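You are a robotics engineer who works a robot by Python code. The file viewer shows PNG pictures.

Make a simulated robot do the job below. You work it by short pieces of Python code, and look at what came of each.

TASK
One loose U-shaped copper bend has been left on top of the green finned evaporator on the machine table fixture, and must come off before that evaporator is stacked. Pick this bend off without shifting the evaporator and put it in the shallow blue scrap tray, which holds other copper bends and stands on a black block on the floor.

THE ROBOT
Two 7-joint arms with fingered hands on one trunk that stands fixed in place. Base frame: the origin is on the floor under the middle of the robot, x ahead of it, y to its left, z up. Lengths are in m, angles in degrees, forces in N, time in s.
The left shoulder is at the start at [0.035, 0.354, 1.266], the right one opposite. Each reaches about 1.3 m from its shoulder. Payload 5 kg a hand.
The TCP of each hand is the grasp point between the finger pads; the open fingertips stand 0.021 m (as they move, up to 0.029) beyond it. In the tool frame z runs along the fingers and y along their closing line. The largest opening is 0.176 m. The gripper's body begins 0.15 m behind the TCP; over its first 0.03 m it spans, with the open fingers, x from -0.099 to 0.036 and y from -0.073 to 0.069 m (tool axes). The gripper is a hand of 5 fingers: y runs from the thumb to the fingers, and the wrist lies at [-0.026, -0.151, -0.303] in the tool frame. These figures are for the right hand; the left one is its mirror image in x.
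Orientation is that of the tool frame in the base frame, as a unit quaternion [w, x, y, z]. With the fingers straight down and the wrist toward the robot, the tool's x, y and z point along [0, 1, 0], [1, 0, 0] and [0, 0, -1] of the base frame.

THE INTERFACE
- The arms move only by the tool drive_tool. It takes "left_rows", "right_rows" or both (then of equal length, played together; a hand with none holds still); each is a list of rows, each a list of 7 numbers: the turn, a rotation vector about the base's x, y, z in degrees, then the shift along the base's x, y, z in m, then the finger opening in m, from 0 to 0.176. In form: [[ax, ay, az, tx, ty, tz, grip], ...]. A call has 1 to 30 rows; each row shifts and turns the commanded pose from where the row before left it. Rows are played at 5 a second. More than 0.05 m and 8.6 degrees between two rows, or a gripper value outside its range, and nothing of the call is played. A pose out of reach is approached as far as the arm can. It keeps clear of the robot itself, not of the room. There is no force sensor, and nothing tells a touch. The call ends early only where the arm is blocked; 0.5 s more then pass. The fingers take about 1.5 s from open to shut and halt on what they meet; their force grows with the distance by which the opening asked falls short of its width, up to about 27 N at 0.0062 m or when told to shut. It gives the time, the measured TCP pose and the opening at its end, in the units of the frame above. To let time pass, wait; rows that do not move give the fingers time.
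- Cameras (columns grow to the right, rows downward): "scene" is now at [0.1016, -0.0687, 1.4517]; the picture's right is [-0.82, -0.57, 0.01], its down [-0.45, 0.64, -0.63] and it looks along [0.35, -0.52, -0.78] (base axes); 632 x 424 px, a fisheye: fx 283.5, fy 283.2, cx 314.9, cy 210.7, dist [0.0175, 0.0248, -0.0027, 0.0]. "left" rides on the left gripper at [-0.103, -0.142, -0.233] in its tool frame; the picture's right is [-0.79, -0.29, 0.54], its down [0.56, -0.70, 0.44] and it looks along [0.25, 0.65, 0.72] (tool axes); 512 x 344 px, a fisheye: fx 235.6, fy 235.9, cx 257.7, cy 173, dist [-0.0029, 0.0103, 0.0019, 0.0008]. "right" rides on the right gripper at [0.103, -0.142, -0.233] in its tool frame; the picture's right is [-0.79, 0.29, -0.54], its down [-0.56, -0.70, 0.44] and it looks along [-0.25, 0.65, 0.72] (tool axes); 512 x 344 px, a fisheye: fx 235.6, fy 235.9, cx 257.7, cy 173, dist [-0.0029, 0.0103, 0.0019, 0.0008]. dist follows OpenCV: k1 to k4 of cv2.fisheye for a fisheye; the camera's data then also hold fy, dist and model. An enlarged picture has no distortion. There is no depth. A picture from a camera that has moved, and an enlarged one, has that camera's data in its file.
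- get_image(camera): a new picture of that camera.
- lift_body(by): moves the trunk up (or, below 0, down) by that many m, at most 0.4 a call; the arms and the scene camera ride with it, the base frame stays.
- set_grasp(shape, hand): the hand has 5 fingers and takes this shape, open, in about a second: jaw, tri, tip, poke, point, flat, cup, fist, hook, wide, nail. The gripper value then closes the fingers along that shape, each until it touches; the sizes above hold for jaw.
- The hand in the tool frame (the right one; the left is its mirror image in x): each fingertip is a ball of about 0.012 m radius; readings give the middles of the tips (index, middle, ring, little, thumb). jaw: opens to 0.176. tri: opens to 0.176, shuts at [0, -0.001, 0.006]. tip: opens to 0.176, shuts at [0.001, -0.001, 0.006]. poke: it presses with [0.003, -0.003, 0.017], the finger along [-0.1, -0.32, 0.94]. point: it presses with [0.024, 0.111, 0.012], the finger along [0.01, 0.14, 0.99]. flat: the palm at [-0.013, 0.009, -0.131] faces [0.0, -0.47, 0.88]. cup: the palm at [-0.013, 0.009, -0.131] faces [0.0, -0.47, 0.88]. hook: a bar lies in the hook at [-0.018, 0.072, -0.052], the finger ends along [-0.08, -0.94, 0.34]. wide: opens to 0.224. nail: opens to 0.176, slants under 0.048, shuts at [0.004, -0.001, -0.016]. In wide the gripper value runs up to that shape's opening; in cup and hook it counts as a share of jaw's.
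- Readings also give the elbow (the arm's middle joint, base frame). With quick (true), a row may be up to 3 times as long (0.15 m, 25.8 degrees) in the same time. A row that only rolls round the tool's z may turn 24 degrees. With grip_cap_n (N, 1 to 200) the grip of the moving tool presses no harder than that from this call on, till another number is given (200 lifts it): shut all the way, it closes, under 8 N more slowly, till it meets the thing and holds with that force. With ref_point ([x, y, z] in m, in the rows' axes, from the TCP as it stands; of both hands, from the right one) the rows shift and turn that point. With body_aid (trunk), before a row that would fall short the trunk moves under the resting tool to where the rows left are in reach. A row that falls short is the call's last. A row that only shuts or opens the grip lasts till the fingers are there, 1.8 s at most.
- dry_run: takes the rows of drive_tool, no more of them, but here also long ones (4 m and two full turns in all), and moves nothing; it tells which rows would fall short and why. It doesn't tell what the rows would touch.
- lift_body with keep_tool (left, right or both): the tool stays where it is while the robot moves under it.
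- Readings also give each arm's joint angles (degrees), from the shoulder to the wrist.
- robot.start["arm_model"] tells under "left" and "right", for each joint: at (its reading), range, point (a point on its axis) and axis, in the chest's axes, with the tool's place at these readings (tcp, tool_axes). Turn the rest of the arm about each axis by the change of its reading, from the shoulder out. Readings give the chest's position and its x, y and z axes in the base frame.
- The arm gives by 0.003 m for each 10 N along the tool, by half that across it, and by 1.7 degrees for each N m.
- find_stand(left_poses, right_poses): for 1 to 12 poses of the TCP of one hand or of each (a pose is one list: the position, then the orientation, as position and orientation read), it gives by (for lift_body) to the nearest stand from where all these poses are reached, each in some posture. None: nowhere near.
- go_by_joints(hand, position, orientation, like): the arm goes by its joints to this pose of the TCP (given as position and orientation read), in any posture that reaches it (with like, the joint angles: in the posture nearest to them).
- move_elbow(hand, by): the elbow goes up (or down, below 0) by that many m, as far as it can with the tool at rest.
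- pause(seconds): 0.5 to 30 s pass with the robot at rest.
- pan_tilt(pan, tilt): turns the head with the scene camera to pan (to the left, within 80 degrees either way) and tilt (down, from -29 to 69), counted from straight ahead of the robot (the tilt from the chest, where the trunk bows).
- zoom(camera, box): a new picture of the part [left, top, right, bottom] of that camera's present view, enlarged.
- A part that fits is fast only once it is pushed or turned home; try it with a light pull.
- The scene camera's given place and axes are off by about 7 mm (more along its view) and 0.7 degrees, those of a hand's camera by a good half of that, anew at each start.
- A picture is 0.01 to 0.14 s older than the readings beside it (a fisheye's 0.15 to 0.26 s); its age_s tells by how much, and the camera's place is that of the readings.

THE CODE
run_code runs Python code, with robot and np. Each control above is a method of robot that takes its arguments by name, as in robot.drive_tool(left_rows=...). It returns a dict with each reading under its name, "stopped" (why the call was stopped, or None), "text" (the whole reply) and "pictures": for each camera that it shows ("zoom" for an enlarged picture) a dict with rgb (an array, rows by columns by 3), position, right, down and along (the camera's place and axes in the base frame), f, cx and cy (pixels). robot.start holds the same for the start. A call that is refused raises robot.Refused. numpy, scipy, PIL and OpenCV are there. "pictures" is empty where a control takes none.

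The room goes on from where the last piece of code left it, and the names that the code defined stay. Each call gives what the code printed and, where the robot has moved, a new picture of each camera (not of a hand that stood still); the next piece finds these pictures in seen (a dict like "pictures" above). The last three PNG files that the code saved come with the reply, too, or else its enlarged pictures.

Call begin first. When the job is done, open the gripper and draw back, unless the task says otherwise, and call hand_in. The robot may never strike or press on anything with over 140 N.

Request:
begin()

```text
The code runs in /workdir/runs/start0.
clock: 0.0
left_position: [0.7186, -0.1379, 1.2936]
left_orientation: [0.001, 0.707, 0.707, 0.0]
left_width: 0.1757
left_shape: jaw
left_fingertips: [[-0.0109, 0.0998, 0.006], [0.0194, 0.0997, 0.0062], [0.0476, 0.1008, 0.0002], [0.0753, 0.0987, -0.0317], [-0.0001, -0.1011, 0.0035]]
left_joint angles: [121.3, 1.9, -83.1, 82.7, -100.6, 95.2, -100.3]
left_elbow: [0.4739, 0.3337, 1.5044]
right_position: [0.4955, -0.7459, 1.2936]
right_orientation: [0.0, 0.707, 0.707, 0.001]
right_width: 0.1756
right_shape: jaw
right_fingertips: [[0.0105, 0.1, 0.006], [-0.019, 0.1, 0.0073], [-0.0475, 0.1009, 0.0004], [-0.0748, 0.0981, -0.0317], [0.0002, -0.1014, 0.0042]]
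right_joint angles: [29.4, 147.3, -32.3, 110.4, -28.8, 44.5, 160.6]
right_elbow: [-0.1178, -0.6414, 1.6474]
trunk travel left (down, up): [-0.425, 0.376]
chest position: [0.032, -0.0, 1.2666]
chest axes: [[0.9974, -0.0002, -0.0722], [0.0002, 1.0, 0.0001], [0.0722, -0.0001, 0.9974]]
head pan, tilt: [-55.2, 50.7]
at 0 s; pictures: scene, right, left
```

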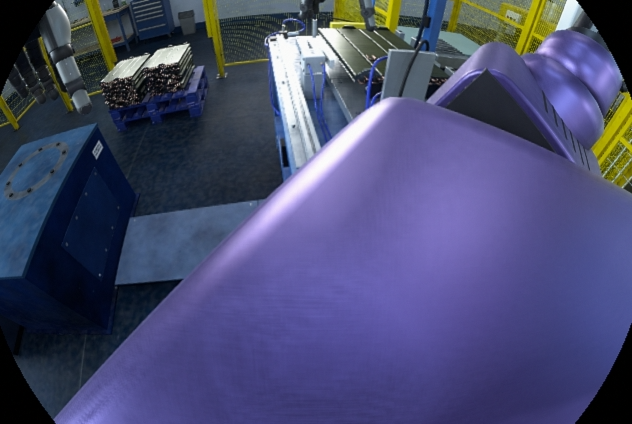

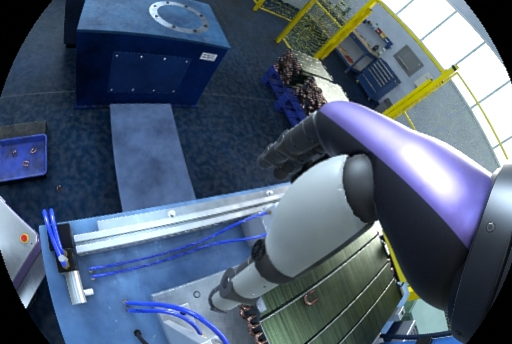

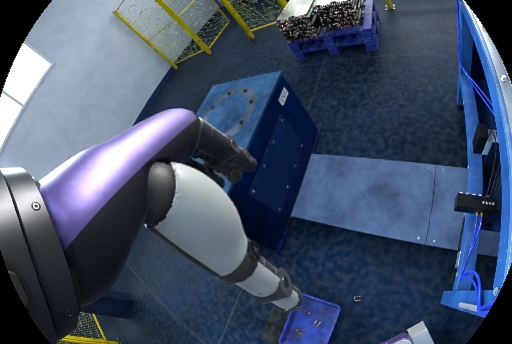

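```python
import numpy as np, json
from PIL import Image
st=robot.start
print(st.keys())
for k,p in st['pictures'].items():
    print(k,{a:(b if a!='rgb' else b.shape) for a,b in p.items()})
print(json.dumps(st['arm_model']))
z=robot.zoom(camera='right',box=[230,220,420,344])
print({a:(b if a!='rgb' else b.shape) for a,b in z['pictures']['zoom'].items()})
z2=robot.zoom(camera='left',box=[240,260,380,344])
z3=robot.zoom(camera='scene',box=[260,0,500,160])
```

```text
dict_keys(['stopped', 'text', 'clock', 'left_position', 'left_orientation', 'left_width', 'left_shape', 'left_fingertips', 'left_joint angles', 'left_elbow', 'right_position', 'right_orientation', 'right_width', 'right_shape', 'right_fingertips', 'right_joint angles', 'right_elbow', 'trunk travel left (down, up)', 'chest position', 'chest axes', 'head pan, tilt', 'pictures', 'arm_model'])
scene {'position': array([ 0.1016, -0.0687,  1.4517]), 'right': array([-0.8212, -0.5705,  0.0117]), 'down': array([-0.4505,  0.6356, -0.6269]), 'along': array([ 0.3502, -0.5201, -0.779 ]), 'f': 283.5, 'cx': 314.9, 'cy': 210.7, 'fy': 283.2, 'dist': array([ 0.0175,  0.0248, -0.0027,  0.    ]), 'model': 'fisheye', 'age_s': 0.193, 'rgb': (424, 632, 3)}
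right {'position': array([ 0.3548, -0.6438,  1.5275]), 'right': array([ 0.2863, -0.7928,  0.538 ]), 'down': array([-0.7037, -0.555 , -0.4435]), 'along': array([ 0.6502, -0.2517, -0.7169]), 'f': 235.6, 'cx': 257.7, 'cy': 173.0, 'fy': 235.9, 'dist': array([-0.0029,  0.0103,  0.0019,  0.0008]), 'model': 'fisheye', 'age_s': 0.23, 'rgb': (344, 512, 3)}
left {'position': array([ 0.5769, -0.2412,  1.5261]), 'right': array([-0.2868, -0.7899, -0.5419]), 'down': array([-0.7014,  0.5585, -0.4428]), 'along': array([ 0.6525,  0.2531, -0.7143]), 'f': 235.6, 'cx': 257.7, 'cy': 173.0, 'fy': 235.9, 'dist': array([-0.0029,  0.0103,  0.0019,  0.0008]), 'model': 'fisheye', 'age_s': 0.21, 'rgb': (344, 512, 3)}
{"left": {"at": [121.34, 1.89, -83.07, 82.69, -100.61, 95.23, -100.29], "range": [[-66.0, 170.0], [-23.0, 147.0], [-147.0, 147.0], [2.0, 144.0], [-164.0, 164.0], [-115.0, 115.0], [-172.0, 172.0]], "point": [[0.0019, 0.2685, -0.0004], [0.0019, 0.3542, -0.0004], [0.1286, 0.3592, 0.0792], [0.4229, 0.3342, 0.2695], [0.4645, 0.1956, 0.3158], [0.4868, -0.1115, 0.3742], [0.5236, -0.1115, 0.3333]], "axis": [[0.0, -1.0, 0.0001], [-0.5323, 0.0001, 0.8465], [-0.8461, -0.0329, -0.532], [0.5318, -0.1206, -0.8382], [-0.0714, 0.9799, -0.1862], [0.7315, 0.1784, 0.6581], [-0.6687, -0.0004, 0.7435]], "slides": [false, false, false, false, false, false, false], "tcp": [0.6632, -0.1376, 0.0857], "tool_axes": [[-0.0001, 1.0, 0.0005], [0.9962, 0.0001, 0.0866], [0.0866, 0.0005, -0.9962]]}, "right": {"at": [29.37, 147.28, -32.34, 110.41, -28.83, 44.49, 160.59], "range": [[-66.0, 170.0], [-23.0, 147.0], [-147.0, 147.0], [2.0, 144.0], [-164.0, 164.0], [-115.0, 115.0], [-172.0, 172.0]], "point": [[0.0019, -0.2683, -0.0004], [0.0019, -0.354, -0.0004], [-0.0615, -0.435, 0.1085], [-0.1771, -0.6404, 0.3691], [-0.0377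, -0.6991, 0.3832], [0.2657, -0.7722, 0.3551], [0.3025, -0.7722, 0.3141]], "axis": [[0.0, -1.0, 0.0001], [-0.8644, 0.0, -0.5028], [-0.4231, -0.5405, 0.7273], [0.2327, 0.7109, 0.6637], [0.9683, -0.2332, -0.0897], [0.2478, 0.9427, 0.2233], [0.668, 0.0007, -0.7441]], "slides": [false, false, false, false, false, false, false], "tcp": [0.4418, -0.7457, 0.0665], "tool_axes": [[0.0005, 1.0, 0.0013], [0.9963, -0.0006, 0.0857], [0.0857, 0.0013, -0.9963]]}}
{'position': array([ 0.3548, -0.6438,  1.5275]), 'right': array([ 0.2863, -0.7928,  0.538 ]), 'down': array([-0.7037, -0.555 , -0.4435]), 'along': array([ 0.6502, -0.2517, -0.7169]), 'f': 428.4, 'cx': 61.6, 'cy': -24.5, 'age_s': 0.23, 'rgb': (512, 512, 3)}
at 0 s; pictures: 002_zoom.png, 003_zoom.png, 004_zoom.png
```

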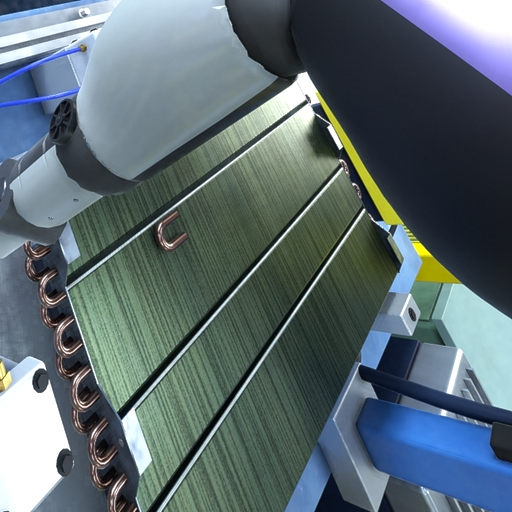

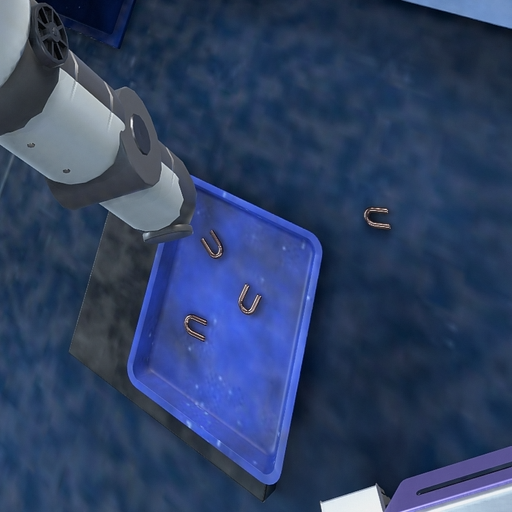

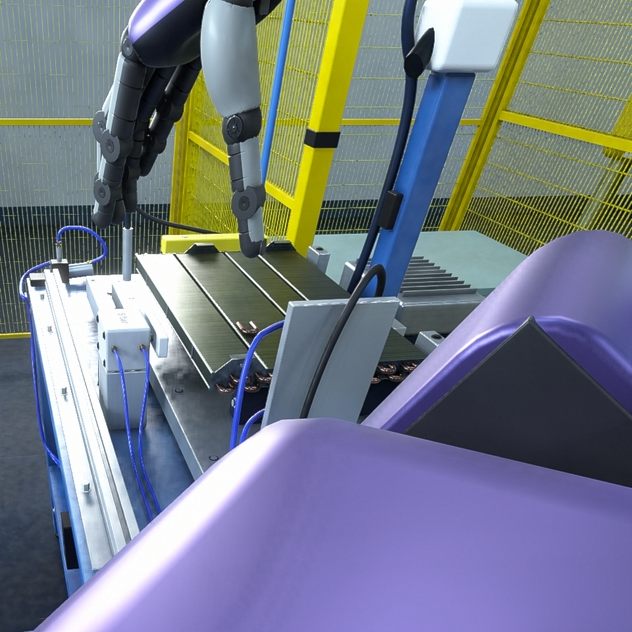

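```python
import cv2
from scipy.spatial.transform import Rotation as Rot
np.set_printoptions(precision=4,suppress=True)
def ray(p,u,v):
    if p.get('model')=='fisheye':
        K=np.array([[p['f'],0,p['cx']],[0,p['fy'],p['cy']],[0,0,1]])
        x=(u-p['cx'])/p['f'];y=(v-p['cy'])/p['fy']
        td=np.hypot(x,y);k=p['dist'];t=td
        for _ in range(20):
            t=td/(1+k[0]*t**2+k[1]*t**4+k[2]*t**6+k[3]*t**8)
        d=np.array([np.sin(t)*x/max(td,1e-9),np.sin(t)*y/max(td,1e-9),np.cos(t)])
    else:
        d=np.array([(u-p['cx'])/p['f'],(v-p['cy'])/p['f'],1.])
    w=d[0]*np.array(p['right'])+d[1]*np.array(p['down'])+d[2]*np.array(p['along'])
    return np.array(p['position']),w/np.linalg.norm(w)
def proj(p,X):
    d=np.array(X)-p['position']
    c=np.array([d@p['right'],d@p['down'],d@p['along']])
    if p.get('model')=='fisheye':
        r=np.hypot(c[0],c[1]);t=np.arctan2(r,c[2]);k=p['dist']
        td=t*(1+k[0]*t**2+k[1]*t**4+k[2]*t**6+k[3]*t**8)
        return np.array([p['cx']+p['f']*td*c[0]/r,p['cy']+p['fy']*td*c[1]/r])
    return np.array([p['cx']+p['f']*c[0]/c[2],p['cy']+p['f']*c[1]/c[2]])
def tri(rays):
    A=np.zeros((3,3));b=np.zeros(3)
    for o,d in rays:
        M=np.eye(3)-np.outer(d,d);A+=M;b+=M@o
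    X=np.linalg.solve(A,b)
    return X,[float(np.linalg.norm(np.cross(X-o,d))) for o,d in rays]
def onz(p,u,v,zz):
    o,d=ray(p,u,v);return o+d*(zz-o[2])/d[2]
ZR0=z['pictures']['zoom'];ZL0=z2['pictures']['zoom'];ZS0=z3['pictures']['zoom']
print(tri([ray(ZR0,172,232),ray(ZS0,247,328)]))
z4=robot.zoom(camera='right',box=[0,110,80,200]);ZR1=z4['pictures']['zoom']
z5=robot.zoom(camera='right',box=[290,280,330,320]);ZR2=z5['pictures']['zoom']
z6=robot.zoom(camera='scene',box=[320,40,400,120]);ZS1=z6['pictures']['zoom']
```

```text
(array([ 0.5263, -1.0761,  1.0622]), [0.005199023472177912, 0.00519902347217792])
at 0 s; pictures: 005_zoom.png, 006_zoom.png, 007_zoom.png
```

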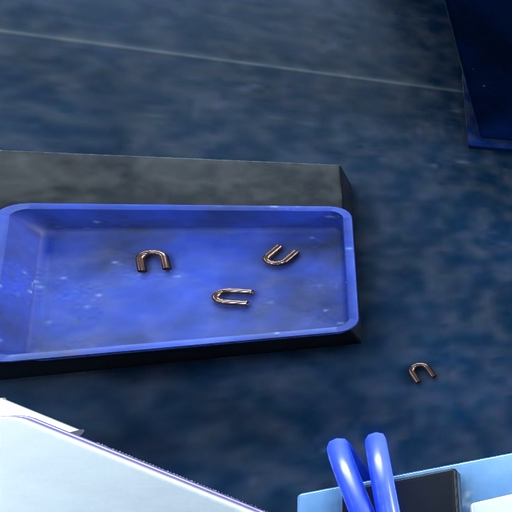

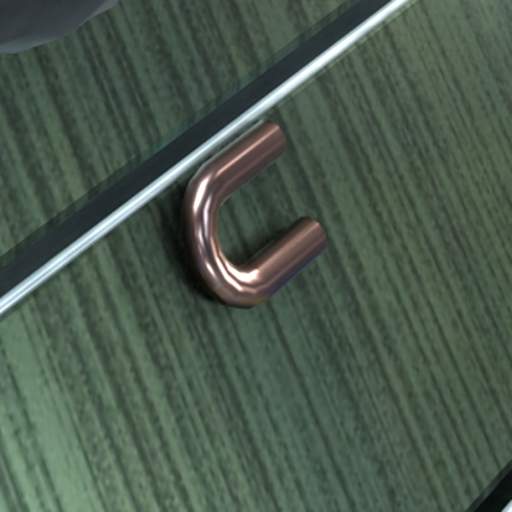

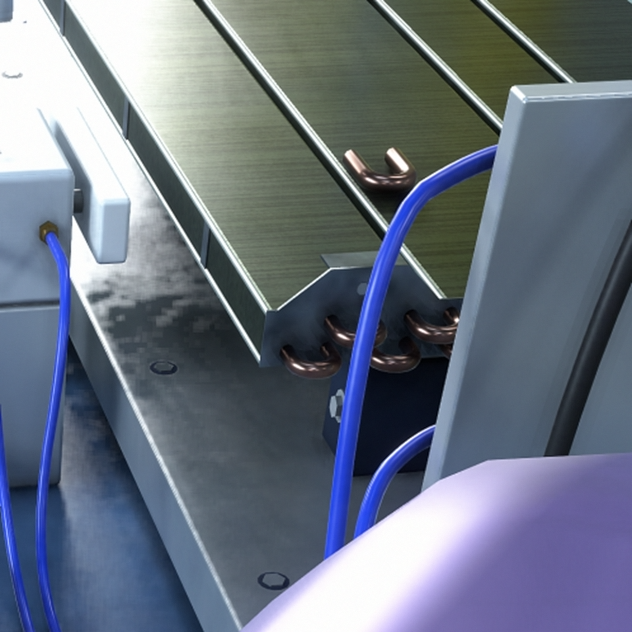

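```python
print('tipA',tri([ray(ZR2,274,136),ray(ZS1,351,157)]))
print('tipB',tri([ray(ZR2,314,231),ray(ZS1,394,155)]))
print('apex',tri([ray(ZR2,207,258),ray(ZS1,385,183)]))
# tray
for n,a,b in [('c1',(321,243),(351,333)),('c2',(277,484),None),('b1',(213,246),(281,256)),('b2',(249,301),(231,297)),('b3',(195,327),(153,260)),('floor',(377,218),(422,371))]:
    if b: print(n,tri([ray(ZL0,*a),ray(ZR1,*b)]))
r=robot.pan_tilt(pan=0,tilt=55)
im=robot.get_image(camera='scene');S1=im['pictures']['scene'];Image.fromarray(S1['rgb']).save('s1.png')
r=robot.pan_tilt(pan=-50,tilt=20)
im=robot.get_image(camera='scene');S2=im['pictures']['scene'];Image.fromarray(S2['rgb']).save('s2.png')
print(r['text'])
```

```text
tipA (array([ 0.5483, -1.08  ,  1.063 ]), [0.0036405343833707964, 0.003640534383370862])
tipB (array([ 0.5299, -1.0991,  1.0627]), [0.0038920683693720575, 0.003892068369372242])
apex (array([ 0.511 , -1.0568,  1.0647]), [0.007230120142130534, 0.007230120142130479])
c1 (array([0.6469, 0.1092, 0.0956]), [0.002587314966473659, 0.0025873149664737203])
b1 (array([0.713 , 0.3094, 0.0867]), [0.0007342524630843548, 0.0007342524630844053])
b2 (array([0.6121, 0.2835, 0.087 ]), [0.0016080398153984626, 0.0016080398153985975])
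b3 (array([0.6089, 0.4031, 0.0894]), [0.00015746111792312882, 0.0001574611179229799])
floor (array([0.6552, 0.0087, 0.0157]), [0.0012231902799109849, 0.0012231902799108728])
clock: 3.2
left_position: [0.7187, -0.137, 1.2942]
left_orientation: [0.0, 0.707, 0.707, 0.001]
left_width: 0.1757
left_shape: jaw
left_fingertips: [[-0.0109, 0.0998, 0.006], [0.0194, 0.0997, 0.0062], [0.0476, 0.1008, 0.0002], [0.0753, 0.0987, -0.0317], [-0.0001, -0.1011, 0.0035]]
left_joint angles: [121.3, 2.0, -83.1, 82.7, -100.6, 95.2, -100.3]
left_elbow: [0.4731, 0.3384, 1.5046]
right_position: [0.4977, -0.7454, 1.2929]
right_orientation: [-0.001, 0.707, 0.707, 0.0]
right_width: 0.1756
right_shape: jaw
right_fingertips: [[0.0105, 0.1, 0.006], [-0.019, 0.1, 0.0073], [-0.0475, 0.1009, 0.0004], [-0.0748, 0.0981, -0.0317], [0.0002, -0.1014, 0.0042]]
right_joint angles: [29.3, 147.3, -32.3, 110.4, -28.9, 44.5, 160.6]
right_elbow: [-0.1169, -0.6415, 1.6495]
trunk travel left (down, up): [-0.425, 0.376]
chest position: [0.0318, -0.0, 1.2666]
chest axes: [[0.9974, -0.0002, -0.072], [0.0002, 1.0, 0.0002], [0.072, -0.0002, 0.9974]]
head pan, tilt: [-50.0, 20.0]
at 3 s; pictures: scene, s1.png, s2.png
```

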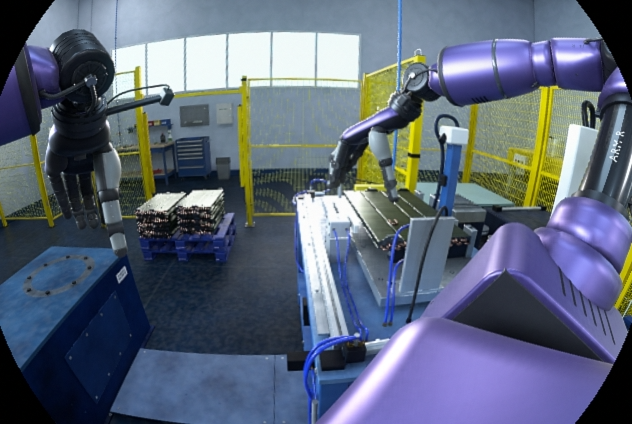

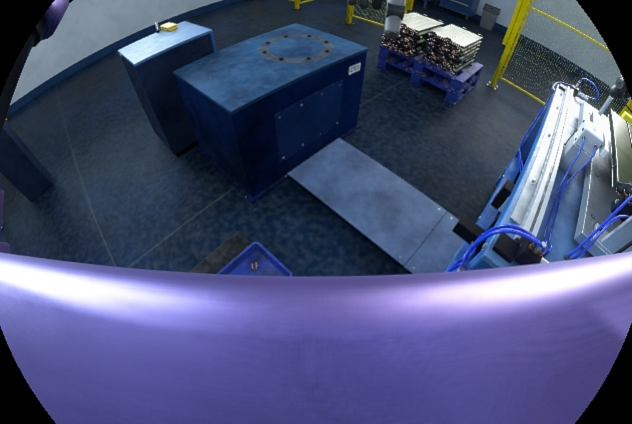

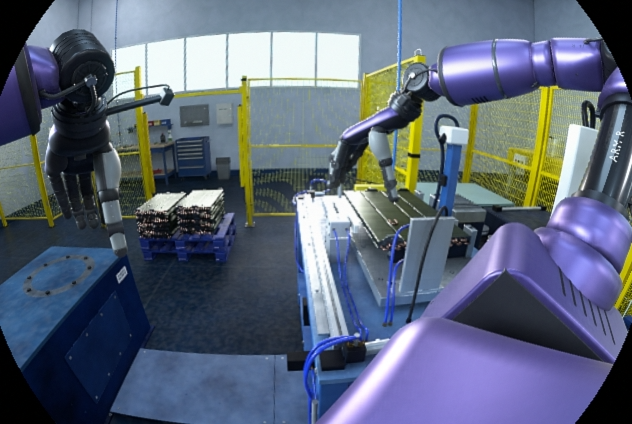

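```python
za=robot.zoom(camera='scene',box=[290,100,510,320]);ZS2=za['pictures']['zoom']
zb=robot.zoom(camera='scene',box=[330,0,632,260]);ZS3=zb['pictures']['zoom']
zc=robot.zoom(camera='right',box=[0,170,260,344]);ZR3=zc['pictures']['zoom']
def Rdown(yaw):
    # yaw: heading of tool y (from thumb to fingers) in base xy
    c,s=np.cos(np.radians(yaw)),np.sin(np.radians(yaw))
    y=np.array([c,s,0]);zz=np.array([0,0,-1.]);x=np.cross(y,zz)
    return np.stack([x,y,zz],1)
def quat(R):
    q=Rot.from_matrix(R).as_quat();return [float(q[3]),float(q[0]),float(q[1]),float(q[2])]
def Rq(q): return Rot.from_quat([q[1],q[2],q[3],q[0]]).as_matrix()
for yaw in [-135,-90,-45,0,45,90]:
    a=robot.find_stand(right_poses=[[0.53,-1.08,1.06]+quat(Rdown(yaw))])
    b=robot.find_stand(right_poses=[[0.63,0.25,0.12]+quat(Rdown(yaw))])
    print(yaw,a['text'],'|',b['text'])
```

```text
-135 by: 0.0 | by: None
-90 by: 0.0 | by: None
-45 by: 0.0 | by: None
0 by: 0.0 | by: -0.4
45 by: None | by: -0.4
90 by: None | by: -0.4
at 3 s; pictures: scene, 013_zoom.png, 014_zoom.png, 015_zoom.png
```

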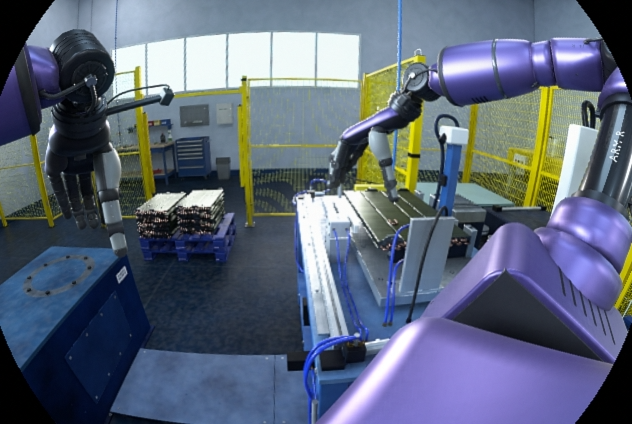

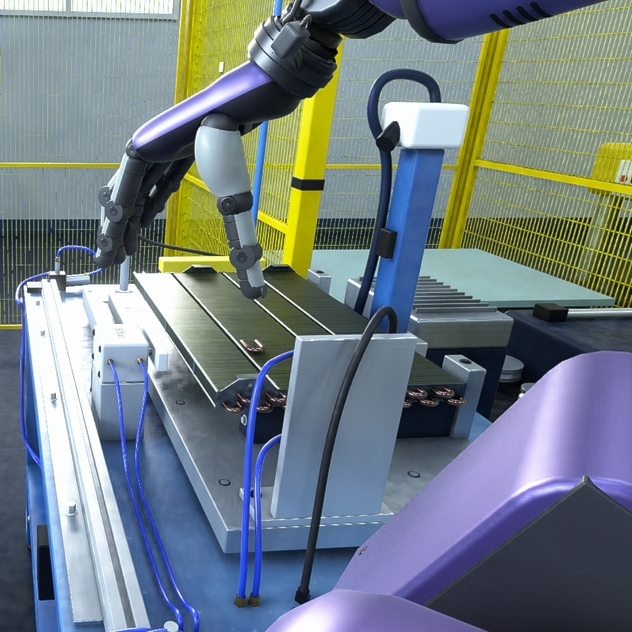

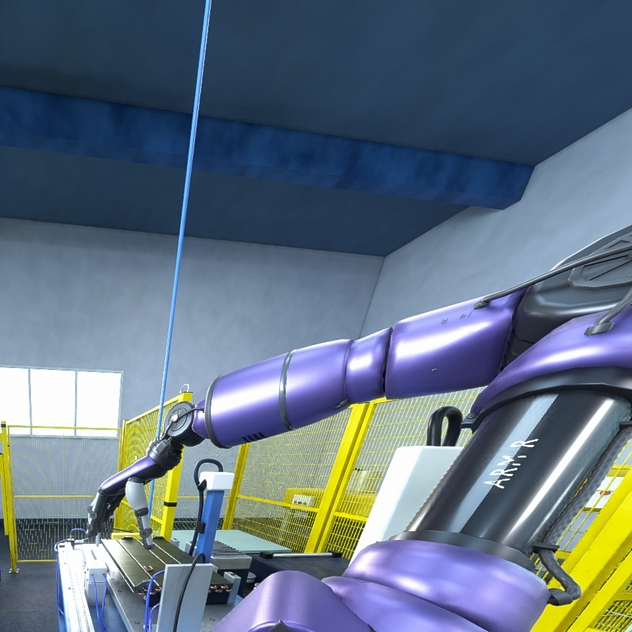

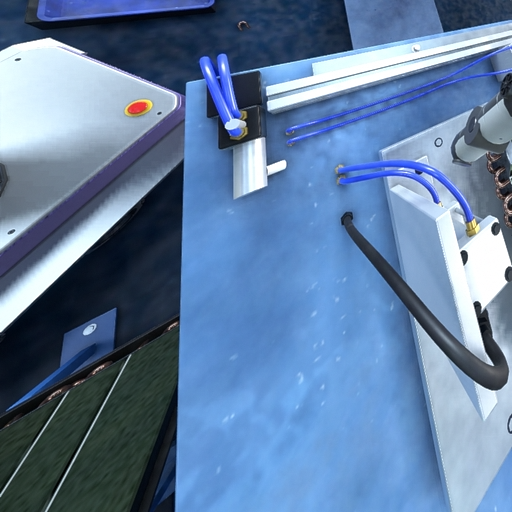

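```python
print('plate',tri([ray(ZS2,297,338),ray(ZR3,422,208)]),tri([ray(ZS2,414,338),ray(ZR3,487,418)]))
print('bend',tri([ray(ZS2,252,346),ray(ZR0,172,232)]))
for n,uv in [('g1a',(68,288)),('g1b',(305,100)),('g2a',(120,416)),('g2b',(342,168)),('g3a',(160,510)),('g3b',(362,212))]:
    print(n,onz(ZR0,*uv,1.058))
print('far corner',tri([ray(ZS2,133,273),ray(ZR0,290,85)]))
print('post base',tri([ray(ZS2,392,320),ray(ZR0,400,430)]))
o,d=ray(ZS2,425,105);print(o,d)
for t in [1,1.1,1.2,1.3,1.4]: print(o+t*d, proj(st['pictures']['right'],o+t*d))
print('table corner',onz(ZR3,186,82,0.85),tri([ray(ZR3,347,220),ray(ZS2,303,597)]))
for uv in [(321,243),(277,484),(128,375),(180,180)]: print('tray',onz(ZL0,*uv,0.11))
for uv in [(351,333),(351,208),(5,206),(0,362)]: print('trayR',onz(ZR1,*uv,0.11))
for n,uv in [('a',(274,136)),('b',(314,231)),('a2',(215,182)),('b2',(255,280)),('apex',(207,258))]:
    print(n,onz(ZR2,*uv,1.063))
```

```text
plate (array([ 0.3454, -0.7415,  1.2394]), [0.0028321562552094367, 0.0028321562552093933]) (array([ 0.25  , -0.8571,  1.234 ]), [0.009783073975731884, 0.009783073975731516])
bend (array([ 0.5223, -1.0598,  1.0787]), [0.007303285347206771, 0.007303285347206874])
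g1a [ 0.419  -0.9478  1.058 ]
g1b [ 0.8836 -1.3943  1.058 ]
g2a [ 0.3401 -1.0411  1.058 ]
g2b [ 0.7888 -1.4928  1.058 ]
g3a [ 0.2885 -1.1049  1.058 ]
g3b [ 0.7263 -1.5387  1.058 ]
far corner (array([ 0.9455, -1.3682,  1.0434]), [0.03142626982953294, 0.03142626982953292])
post base (array([ 0.4586, -1.7295,  0.9566]), [0.009455775484805331, 0.009455775484805291])
[ 0.1212 -0.0797  1.5028] [ 0.2154 -0.976  -0.0337]
[ 0.3366 -1.0557  1.4691] [479.9977 378.2673]
[ 0.3581 -1.1532  1.4657] [486.1518 362.4896]
[ 0.3796 -1.2508  1.4623] [489.9811 351.7133]
[ 0.4012 -1.3484  1.459 ] [492.5698 343.9067]
[ 0.4227 -1.446   1.4556] [494.4267 337.9995]
table corner [ 0.3684 -0.369   0.85  ] (array([ 0.2872, -0.7295,  0.9306]), [0.006404032382115154, 0.006404032382115329])
tray [0.6484 0.1044 0.11  ]
tray [0.3863 0.3478 0.11  ]
tray [0.5815 0.5595 0.11  ]
tray [0.8354 0.3159 0.11  ]
trayR [0.6417 0.103  0.11  ]
trayR [0.8555 0.3154 0.11  ]
trayR [0.5812 0.5678 0.11  ]
trayR [0.3911 0.3446 0.11  ]
a [ 0.545  -1.0816  1.063 ]
b [ 0.5263 -1.1006  1.063 ]
a2 [ 0.5247 -1.0614  1.063 ]
b2 [ 0.5061 -1.0802  1.063 ]
apex [ 0.5052 -1.0618  1.063 ]
at 3 s; pictures: none, as the robot has not moved
```

```python
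r=robot.set_grasp(shape='nail',hand='right')
print(r['right_fingertips'],r['right_width'])
r=robot.drive_tool(right_rows=[[0,0,0,0,0,0,0.046]]*3)
print(r['text'])
last=r
def pose(r,h='right'): return np.array(r[h+'_position']),Rq(r[h+'_orientation'])
def mkrows(p0,R0,p1,R1,g,step=0.03,ang=6,n=None):
    rv=Rot.from_matrix(R1@R0.T).as_rotvec(degrees=True);d=np.array(p1)-p0
    if n is None: n=int(max(1,np.ceil(np.linalg.norm(d)/step),np.ceil(np.linalg.norm(rv)/ang)))
    return [[*map(float,rv/n),*map(float,d/n),g] for _ in range(n)]
p0,R0=pose(r)
rows=mkrows(p0,R0,[0.53,-1.0,1.33],Rdown(-135),0.046)
d=robot.dry_run(right_rows=rows);print(d['text'])
```

```text
[[0.001, 0.0999, 0.0051], [-0.0163, -0.0075, -0.0749], [-0.0448, -0.0133, -0.0883], [-0.0651, -0.0145, -0.099], [0.0002, -0.1014, 0.0042]] 0.1682
clock: 8.0
left_position: [0.7185, -0.137, 1.2943]
left_orientation: [0.0, 0.707, 0.707, 0.001]
left_width: 0.1757
left_shape: jaw
left_fingertips: [[-0.0109, 0.0998, 0.006], [0.0194, 0.0997, 0.0062], [0.0476, 0.1008, 0.0002], [0.0753, 0.0987, -0.0317], [-0.0001, -0.1011, 0.0035]]
left_joint angles: [121.3, 1.9, -83.1, 82.7, -100.6, 95.2, -100.3]
left_elbow: [0.4747, 0.3367, 1.5058]
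right_position: [0.4957, -0.7451, 1.2943]
right_orientation: [-0.001, 0.708, 0.706, 0.001]
right_width: 0.0469
right_shape: nail
right_fingertips: [[0.0019, 0.0361, -0.0142], [-0.0159, -0.0068, -0.0816], [-0.0439, -0.0116, -0.0963], [-0.0634, -0.0141, -0.1086], [0.0032, -0.0378, -0.0158]]
right_joint angles: [29.5, 147.4, -32.4, 110.5, -28.8, 44.6, 160.6]
right_elbow: [-0.1198, -0.6392, 1.6443]
right joints allow a turn about the tool's z of: [0.0, -140.0]
trunk travel left (down, up): [-0.425, 0.376]
chest position: [0.0317, -0.0, 1.2666]
chest axes: [[0.9974, -0.0001, -0.072], [0.0002, 1.0, 0.0001], [0.072, -0.0001, 0.9974]]
head pan, tilt: [-50.0, 20.0]
right hand would fall short: row 2, 3, 4, 5, 6, 7, 8, 9, 10, 11, 12, 13, 14, 15, 16, 17, 18, 19, 20, 21, 22, 23 (row 2: joint 2, 7 at its end (1 is at the shoulder); short by 0.004 m and 4.0 degrees; another posture of the arm reaches the last pose; with body_aid the robot looks for a place from which the rows are in reach)
right fingertips at the last pose, as now bent (base frame): [[0.506, -1.028, 1.345], [0.523, -0.985, 1.413], [0.507, -0.962, 1.428], [0.495, -0.947, 1.439], [0.558, -0.977, 1.347]]
at 8 s; pictures: scene, right
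```

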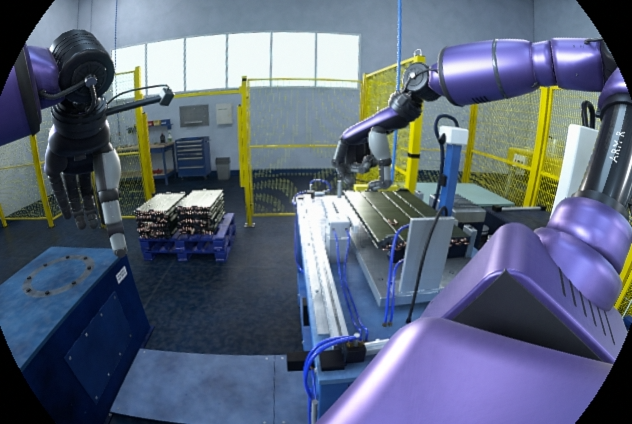

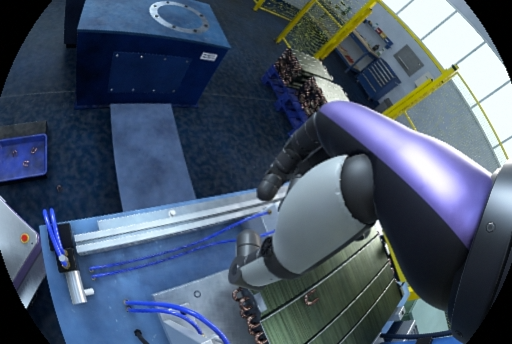

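```python
from scipy.optimize import least_squares
AM=st['arm_model']
def fk(q,h='right',chest=None):
    m=AM[h];R=np.eye(3);t=np.zeros(3);pts=[]
    for i in range(7):
        a=np.array(m['axis'][i]);a=a/np.linalg.norm(a);p=np.array(m['point'][i])
        pts.append(R@p+t)
        Ri=Rot.from_rotvec(a*np.radians(q[i]-m['at'][i])).as_matrix()
        t=R@(p-Ri@p)+t;R=R@Ri
    tcp=R@np.array(m['tcp'])+t;Rt=R@np.array(m['tool_axes']).T
    cp,cR=chest if chest is not None else CH
    return cp+cR@tcp,cR@Rt,np.array([cp+cR@p for p in pts])
def chest_of(r): return np.array(r['chest position']),np.array(r['chest axes']).T
CH=chest_of(r)
print(fk(r['right_joint angles']))
def ik(p,R,q0,h='right',chest=None,w=0.0,margin=3):
    rg=np.array(AM[h]['range']);lo=rg[:,0]+margin;hi=rg[:,1]-margin
    q0=np.clip(q0,lo+.01,hi-.01)
    def f(q):
        a,b,_=fk(q,h,chest)
        return np.r_[(a-p)*1000,Rot.from_matrix(b@R.T).as_rotvec(degrees=True)*3,w*(q-q0)]
    s=least_squares(f,q0,bounds=(lo,hi),max_nfev=60)
    return s.x,np.linalg.norm(s.fun[:6])
rng=np.random.default_rng(0)
import time
rg=np.array(AM['right']['range'])
t0=time.time()
for yaw in [-135,-45,45]:
    print('yaw',yaw)
    for i in range(14):
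        q,e=ik(np.array([0.525,-1.08,1.05]),Rdown(yaw),rng.uniform(rg[:,0],rg[:,1]),w=0.002)
        if e<30:
            _,_,pts=fk(q);print(np.round(q),round(e,1),'elbow',pts[3].round(2),'wrist',pts[5].round(2))
print(time.time()-t0)
```

```text
(array([ 0.4755, -0.7453,  1.3014]), array([[ 0.0013,  0.9999,  0.0126],
       [ 1.    , -0.0012,  0.0014],
       [ 0.0014,  0.0126, -0.9999]]), array([[ 0.0335, -0.2683,  1.266 ],
       [ 0.0335, -0.354 ,  1.266 ],
       [-0.0222, -0.4347,  1.3792],
       [-0.1196, -0.6396,  1.6476],
       [ 0.0204, -0.6984,  1.6518],
       [ 0.3209, -0.7718,  1.6021],
       [ 0.3546, -0.7718,  1.5586]]))
yaw -135
[ 140.   73. -144.   68. -107.  107.  -61.] 0.0 elbow [ 0.17 -0.82  1.37] wrist [ 0.61 -0.95  1.35]
[ -37.  109.   30.   67. -104.  105.  -60.] 0.0 elbow [ 0.17 -0.82  1.38] wrist [ 0.61 -0.95  1.35]
[ 121.   18.  116.   67.   12.   60. -101.] 0.0 elbow [ 0.45 -0.54  1.47] wrist [ 0.61 -0.95  1.35]
[-28. 120.   3.  67. -85.  92. -59.] 0.0 elbow [ 0.2  -0.78  1.46] wrist [ 0.61 -0.95  1.35]
[ 105.   14.   94.   67. -134.  -68.   61.] 0.0 elbow [ 0.5  -0.51  1.36] wrist [ 0.61 -0.95  1.35]
[  91.   15.   76.   67.   68.   80. -127.] 0.0 elbow [ 0.51 -0.52  1.26] wrist [ 0.61 -0.95  1.35]
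[ -41.  107.   38.   67. -108.  107.  -61.] 0.0 elbow [ 0.17 -0.83  1.36] wrist [ 0.61 -0.95  1.35]
[  83.   17.   65.   67.   81.   89. -129.] 0.0 elbow [ 0.49 -0.54  1.2 ] wrist [ 0.61 -0.95  1.35]
[ 125.   77. -121.   67.   64. -112.  117.] 0.0 elbow [ 0.17 -0.83  1.33] wrist [ 0.61 -0.95  1.35]
[ 125.   77. -121.   67.   64. -112.  117.] 0.0 elbow [ 0.17 -0.83  1.33] wrist [ 0.61 -0.95  1.35]
[ 114.   15.  106.   67. -152.  -62.   70.] 0.0 elbow [ 0.48 -0.52  1.42] wrist [ 0.61 -0.95  1.35]
[136.  28. 137.  67. 156. -62.  99.] 0.0 elbow [ 0.37 -0.61  1.54] wrist [ 0.61 -0.95  1.35]
yaw -45
[120.  19. 100.  88.  99.  56. 108.] 0.0 elbow [ 0.45 -0.55  1.47] wrist [ 0.4  -0.99  1.35]
[130.  21. 108.  88.  90.  45. 107.] 0.0 elbow [ 0.4  -0.57  1.53] wrist [ 0.4  -0.99  1.35]
[-29.  76.  58.  88.  58. -81.  27.] 0.0 elbow [-0.   -0.85  1.18] wrist [ 0.4  -0.99  1.35]
[-15. 141. -50.  88.   5.  15. 158.] 0.0 elbow [ 0.17 -0.69  1.61] wrist [ 0.4  -0.99  1.35]
[100.  18.  85.  88. 117.  76. 116.] 0.0 elbow [ 0.49 -0.54  1.32] wrist [ 0.4  -0.99  1.35]
[ 167.   39.  134.   89.  -29.   14. -169.] 11.9 elbow [ 0.16 -0.69  1.61] wrist [ 0.42 -0.97  1.35]
[  1.  68.  43.  88.  46. -91.  19.] 0.0 elbow [ 0.05 -0.83  1.1 ] wrist [ 0.4  -0.99  1.35]
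[167.  40. 131.  88.  -3.  15. 165.] 0.0 elbow [ 0.16 -0.69  1.61] wrist [ 0.4  -0.99  1.35]
[-17.  73.  51.  88.  54. -85.  25.] 0.0 elbow [ 0.01 -0.84  1.15] wrist [ 0.4  -0.99  1.35]
[136.  23. 112.  88.  84.  40. 108.] 0.0 elbow [ 0.37 -0.58  1.56] wrist [ 0.4  -0.99  1.35]
[   4.   66.   42.   88. -136.   93. -162.] 0.0 elbow [ 0.06 -0.82  1.09] wrist [ 0.4  -0.99  1.35]
yaw 45
[-63. 102.  70.  30. -53.  97.  90.] 0.0 elbow [ 0.16 -0.84  1.31] wrist [ 0.44 -1.21  1.35]
[-52. 103.  48.  30. -43.  94.  88.] 0.0 elbow [ 0.16 -0.83  1.33] wrist [ 0.44 -1.21  1.35]
[ 112.   50.  102.   30.  -87. -107. -119.] 0.0 elbow [ 0.31 -0.76  1.35] wrist [ 0.44 -1.21  1.35]
[-41. 116. -15.  30.   9.  90.  75.] 0.0 elbow [ 0.2  -0.81  1.39] wrist [ 0.44 -1.21  1.35]
[  98.   79.  -78.   30.  113. -100.  -88.] 0.0 elbow [ 0.17 -0.84  1.29] wrist [ 0.44 -1.21  1.35]
[ -45.  121.  -32.   30. -150.  -92. -111.] 0.0 elbow [ 0.23 -0.79  1.4 ] wrist [ 0.44 -1.21  1.35]
[109.  50.  96.  30. 101. 110.  61.] 0.0 elbow [ 0.32 -0.76  1.34] wrist [ 0.44 -1.21  1.35]
16.71148133277893
at 8 s; pictures: none, as the robot has not moved
```

```python
def follow(q,way,h='right',chests=None,n=6,verbose=True):
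    out=[]
    for k in range(len(way)-1):
        (pa,ya,da),(pb,yb,db)=way[k],way[k+1]
        emax=0
        for s in np.linspace(0,1,n+1)[1:]:
            p=np.array(pa)*(1-s)+np.array(pb)*s
            ch=(CH[0]+np.array([0,0,da*(1-s)+db*s]),CH[1])
            q,e=ik(p,Rdown(ya*(1-s)+yb*s),q,h,chest=ch,w=0.05,margin=6);emax=max(emax,e)
        _,_,pts=fk(q,h,ch)
        if verbose: print('   ',np.round(q),round(emax,1),'elbow',pts[3].round(2))
    return q
way=[([0.51,-1.08,1.05],-135,0),([0.51,-1.08,1.3],-135,0),([0.7,-0.6,1.3],-80,0),([0.75,-0.2,1.2],-20,0),([0.7,0.1,0.9],20,0),([0.7,0.1,0.5],30,-0.4),([0.62,0.28,0.15],45,-0.4)]
for q0 in [[-28,120,3,67,-85,92,-59],[-28,120,3,67,95,-92,121],[121,18,116,67,12,60,-101],[114,15,106,67,-152,-62,70],[136,28,137,67,156,-62,99]]:
    print(q0);follow(np.array(q0,float),way)
```

```text
[-28, 120, 3, 67, -85, 92, -59]
    [-20. 130.   4.  53. -83. 105. -76.] 0.0 elbow [ 0.19 -0.74  1.55]
    [-22. 141.  33.  94. -80.  97. -72.] 0.0 elbow [ 0.23 -0.65  1.62]
    [ -60.  141.   85.  110. -104.   88.  -90.] 21.5 elbow [ 0.4  -0.64  1.45]
    [ -60.  141.   50.  124. -152.   23.  -71.] 186.7 elbow [ 0.41 -0.65  1.43]
    [ -60.  141.   50.  124. -155.   20.  -75.] 185.9 elbow [ 0.41 -0.65  1.03]
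    [ -60.  141.   40.  129. -158.   13.  -83.] 498.6 elbow [ 0.41 -0.65  1.02]
[-28, 120, 3, 67, 95, -92, 121]
    [ -20.  130.    4.   53.   97. -105.  104.] 0.0 elbow [ 0.19 -0.74  1.55]
    [-22. 141.  34.  94. 100. -97. 108.] 0.0 elbow [ 0.23 -0.65  1.62]
    [-60. 141.  85. 110.  76. -88.  90.] 21.5 elbow [ 0.4  -0.64  1.45]
    [-60. 141.  50. 124.  28. -23. 109.] 186.7 elbow [ 0.41 -0.65  1.43]
    [-60. 141.  50. 124.  25. -20. 105.] 185.9 elbow [ 0.41 -0.65  1.03]
    [-60. 141.  36. 130. -17. -15. 130.] 495.9 elbow [ 0.41 -0.65  1.02]
[121, 18, 116, 67, 12, 60, -101]
    [ 134.   18.  107.   53.    7.   79. -108.] 0.0 elbow [ 0.39 -0.54  1.56]
    [ 155.  -17.  141.   89.    5.   58. -128.] 20.2 elbow [ 0.29 -0.23  1.68]
    [ 118.  -17.  141.   20.   30.  109. -160.] 155.8 elbow [ 0.48 -0.23  1.44]
    [  89.  -17.  141.    8.   68.   94. -166.] 219.4 elbow [ 0.51 -0.23  1.2 ]
    [  89.  -17.  141.    8.   68.   95. -166.] 226.5 elbow [ 0.51 -0.23  0.8 ]
    [  62.  -17.  141.    8.   78.   68. -166.] 313.2 elbow [ 0.43 -0.23  0.59]
[114, 15, 106, 67, -152, -62, 70]
    [ 127.   17.   95.   53. -158.  -81.   64.] 0.0 elbow [ 0.42 -0.53  1.52]
    [ 153.  -17.  133.   90. -158.  -58.   37.] 43.0 elbow [ 0.3  -0.23  1.67]
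    [ 131.  -17.  141.   53. -130.  -92.   -3.] 155.9 elbow [ 0.44 -0.23  1.54]
    [  88.  -17.  141.    8. -104.  -91.  -21.] 195.2 elbow [ 0.51 -0.23  1.19]
    [  87.  -17.  141.    8. -101.  -91.  -31.] 193.6 elbow [ 0.51 -0.23  0.79]
    [ 54. -17. 141.   8. -61. -66. -95.] 189.2 elbow [ 0.39 -0.23  0.53]
[136, 28, 137, 67, 156, -62, 99]
    [147.  25. 132.  53. 155. -81.  87.] 0.0 elbow [ 0.31 -0.59  1.61]
    [137. -17. 141.  67. 158. -83.  68.] 112.9 elbow [ 0.4  -0.23  1.58]
    [ 105.  -17.  141.    8.  158. -109.   30.] 288.9 elbow [ 0.51 -0.23  1.34]
    [  81.  -17.  141.    8.  158. -109.   26.] 562.4 elbow [ 0.5  -0.23  1.14]
    [  81.  -17.  141.    8.  158. -109.   19.] 570.6 elbow [ 0.5  -0.23  0.73]
    [ 54. -17. 141.   8. 119.  66.  85.] 626.0 elbow [ 0.39 -0.23  0.53]
at 8 s; pictures: none, as the robot has not moved
```

```python
def rodr(a,t):
    K=np.array([[0,-a[2],a[1]],[a[2],0,-a[0]],[-a[1],a[0],0]])
    return np.eye(3)+np.sin(t)*K+(1-np.cos(t))*K@K
MD={}
for h in ['left','right']:
    m=AM[h];ax=np.array(m['axis']);ax/=np.linalg.norm(ax,axis=1)[:,None]
    Rt=Rot.from_matrix(np.array(m['tool_axes']).T).as_matrix()
    MD[h]=(ax,np.array(m['point']),np.array(m['at']),np.array(m['tcp']),Rt,np.array(m['range']))
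def fkj(q,h='right',chest=None):
    ax,pt,at,tcp,Rt,_=MD[h];cp,cR=chest if chest is not None else CH
    R=cR.copy();t=cp.copy();P=[];A=[]
    for i in range(7):
        P.append(R@pt[i]+t);A.append(R@ax[i])
        Ri=rodr(ax[i],np.radians(q[i]-at[i]))
        t=R@(pt[i]-Ri@pt[i])+t;R=R@Ri
    p=R@tcp+t;P=np.array(P);A=np.array(A)
    J=np.vstack([np.cross(A,p-P).T,A.T])
    return p,R@Rt,P,J
def ik2(p,R,q0,h='right',chest=None,margin=5,it=60):
    rg=MD[h][5];lo=rg[:,0]+margin;hi=rg[:,1]-margin
    q=np.clip(np.array(q0,float),lo,hi);W=np.array([1,1,1,.25,.25,.25])
    for _ in range(it):
        a,b,P,J=fkj(q,h,chest)
        e=np.r_[p-a,Rot.from_matrix(R@b.T).as_rotvec()]*W
        if np.linalg.norm(e)<2e-4:break
        Jw=J*W[:,None];free=np.ones(7)
        for _ in range(3):
            Jf=Jw*free
            dq=Jf.T@np.linalg.solve(Jf@Jf.T+1e-4*np.eye(6),e)
            bad=((q<=lo)&(dq<0))|((q>=hi)&(dq>0))
            if not bad.any():break
            free[bad]=0
        dq=np.degrees(dq);dq*=min(1,20/max(1e-9,abs(dq).max()))
        q=np.clip(q+dq,lo,hi)
    return q,np.linalg.norm(e)
def sag(ch):
    S=rodr(np.array([0,1.,0]),0.0135);return (ch[0]+np.array([0.018,0,-0.001]),S@ch[1])
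CH=sag(chest_of(r));print(fkj(r['right_joint angles'])[0],r['right_position'])
low=(CH[0]+np.array([0,0,-0.41]),CH[1])
def enum(p,R,chest=None,h='right',n=40):
    out=[];rg=MD[h][5]
    for i in range(n):
        q,e=ik2(np.array(p),R,rng.uniform(rg[:,0],rg[:,1]),h,chest)
        if e<1e-3 and all(abs(q-o).max()>25 for o in out): out.append(q)
    out.sort(key=lambda q:q[2])
    for q in out:
        P=fkj(q,h,chest)[2];print('  ',np.round(q),'elbow',P[3].round(2),'wrist',P[5].round(2))
    return out
for yaw in [-45,0,45,90]:
    print('tray yaw',yaw);enum([0.62,0.25,0.13],Rdown(yaw),low)
print('pick');enum([0.525,-1.08,1.05],Rdown(-135),n=80)
print('pick hover');enum([0.525,-1.08,1.25],Rdown(-135),n=80);
```

```text
[ 0.4939 -0.7453  1.2944] [0.4957, -0.7451, 1.2943]
tray yaw -45
tray yaw 0
   [  74.  -18. -123.   70. -141.   70.  -65.] elbow [ 0.48 -0.17  0.67] wrist [0.47 0.22 0.43]
   [  74.  -18. -123.   70.   39.  -70.  115.] elbow [ 0.48 -0.17  0.67] wrist [0.47 0.22 0.43]
   [ 24. -18. -57.  70. -25. -77.  61.] elbow [ 0.23 -0.17  0.42] wrist [0.47 0.22 0.43]
   [  24.  -18.  -57.   70.  155.   77. -119.] elbow [ 0.23 -0.17  0.42] wrist [0.47 0.22 0.43]
tray yaw 45
   [  77.   -8. -124.   77. -147.   39. -100.] elbow [ 0.52 -0.26  0.69] wrist [0.53 0.12 0.43]
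   [  70.   -4. -113.   77.   31.  -44.   68.] elbow [ 0.5  -0.29  0.64] wrist [0.53 0.12 0.43]
   [  53.   -0.  -90.   77. -156.   53. -134.] elbow [ 0.43 -0.32  0.53] wrist [0.53 0.12 0.43]
   [ 24. -11. -50.  77.   4. -61.   8.] elbow [ 0.24 -0.23  0.41] wrist [0.53 0.12 0.43]
tray yaw 90
   [  86.  -15. -142.   63.  -14.   12.  111.] elbow [ 0.52 -0.2   0.76] wrist [0.65 0.1  0.43]
   [  80.   -9. -128.   63.  122.  -18.  -39.] elbow [ 0.52 -0.25  0.71] wrist [0.65 0.1  0.43]
   [  77.   -7. -123.   63.  -68.   21.  145.] elbow [ 0.52 -0.26  0.69] wrist [0.65 0.1  0.43]
   [  65.   -3. -101.   63.   86.  -35.  -30.] elbow [ 0.48 -0.3   0.61] wrist [0.65 0.1  0.43]
   [  56.   -2.  -86.   63. -107.   45.  147.] elbow [ 0.45 -0.3   0.55] wrist [0.65 0.1  0.43]
   [ 32. -14. -40.  63.  36. -69. -53.] elbow [ 0.3  -0.21  0.45] wrist [0.65 0.1  0.43]
   [  29.  -18.  -33.   63. -150.   71.  123.] elbow [ 0.28 -0.18  0.44] wrist [0.65 0.1  0.43]
pick
   [ 142.   76. -142.   70.   69. -109.  119.] elbow [ 0.17 -0.83  1.35] wrist [ 0.61 -0.95  1.35]
   [ 141.   77. -140.   70. -111.  110.  -61.] elbow [ 0.17 -0.83  1.35] wrist [ 0.61 -0.95  1.35]
   [-32. 142. -29.  70. -50.  69. -68.] elbow [ 0.3  -0.68  1.55] wrist [ 0.61 -0.95  1.35]
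   [-30. 138. -25.  70. 124. -72. 115.] elbow [ 0.28 -0.7   1.55] wrist [ 0.61 -0.95  1.35]
   [ -27.  110.   17.   70.   80. -102.  121.] elbow [ 0.17 -0.82  1.4 ] wrist [ 0.61 -0.95  1.35]
   [ -27.  110.   18.   70. -101.  103.  -59.] elbow [ 0.17 -0.82  1.4 ] wrist [ 0.61 -0.95  1.35]
   [  66.   29.   41.   70.  -68. -110.   51.] elbow [ 0.44 -0.62  1.09] wrist [ 0.61 -0.95  1.35]
   [  66.   29.   42.   70.  111.  109. -129.] elbow [ 0.44 -0.62  1.09] wrist [ 0.61 -0.95  1.35]
   [ 100.   13.   86.   70. -124.  -71.   55.] elbow [ 0.53 -0.5   1.32] wrist [ 0.61 -0.95  1.35]
   [ 102.   13.   88.   70.   53.   70. -124.] elbow [ 0.53 -0.5   1.33] wrist [ 0.61 -0.95  1.35]
   [135.  24. 131.  70. -16.  58. -86.] elbow [ 0.4  -0.59  1.54] wrist [ 0.61 -0.95  1.35]
   [142.  31. 141.  70. 146. -62. 104.] elbow [ 0.35 -0.63  1.55] wrist [ 0.61 -0.95  1.35]
pick hover
   [-21. 141. -22.  59. 122. -88. 103.] elbow [ 0.25 -0.68  1.59] wrist [ 0.61 -0.95  1.55]
   [-18. 132.  -6.  59. -76.  98. -73.] elbow [ 0.21 -0.73  1.56] wrist [ 0.61 -0.95  1.55]
   [ -20.  121.   16.   59.   84. -110.  108.] elbow [ 0.19 -0.78  1.49] wrist [ 0.61 -0.95  1.55]
   [  90.   30.   37.   59.  -85. -109.   45.] elbow [ 0.47 -0.62  1.26] wrist [ 0.61 -0.95  1.55]
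   [  92.   28.   41.   59.   90.  107. -135.] elbow [ 0.48 -0.61  1.27] wrist [ 0.61 -0.95  1.55]
   [ 102.   20.   59.   59. -111.  -94.   47.] elbow [ 0.5  -0.56  1.34] wrist [ 0.61 -0.95  1.55]
   [ 114.   16.   78.   59.   46.   83. -126.] elbow [ 0.49 -0.53  1.43] wrist [ 0.61 -0.95  1.55]
   [ 125.   15.   96.   59. -156.  -76.   64.] elbow [ 0.46 -0.52  1.51] wrist [ 0.61 -0.95  1.55]
   [ 128.   16.  101.   59.   18.   75. -113.] elbow [ 0.45 -0.53  1.52] wrist [ 0.61 -0.95  1.55]
   [146.  24. 130.  59. 159. -75.  88.] elbow [ 0.35 -0.58  1.6 ] wrist [ 0.61 -0.95  1.55]
   [146.  24. 130.  59. -22.  75. -92.] elbow [ 0.35 -0.58  1.6 ] wrist [ 0.61 -0.95  1.55]
at 8 s; pictures: none, as the robot has not moved
```

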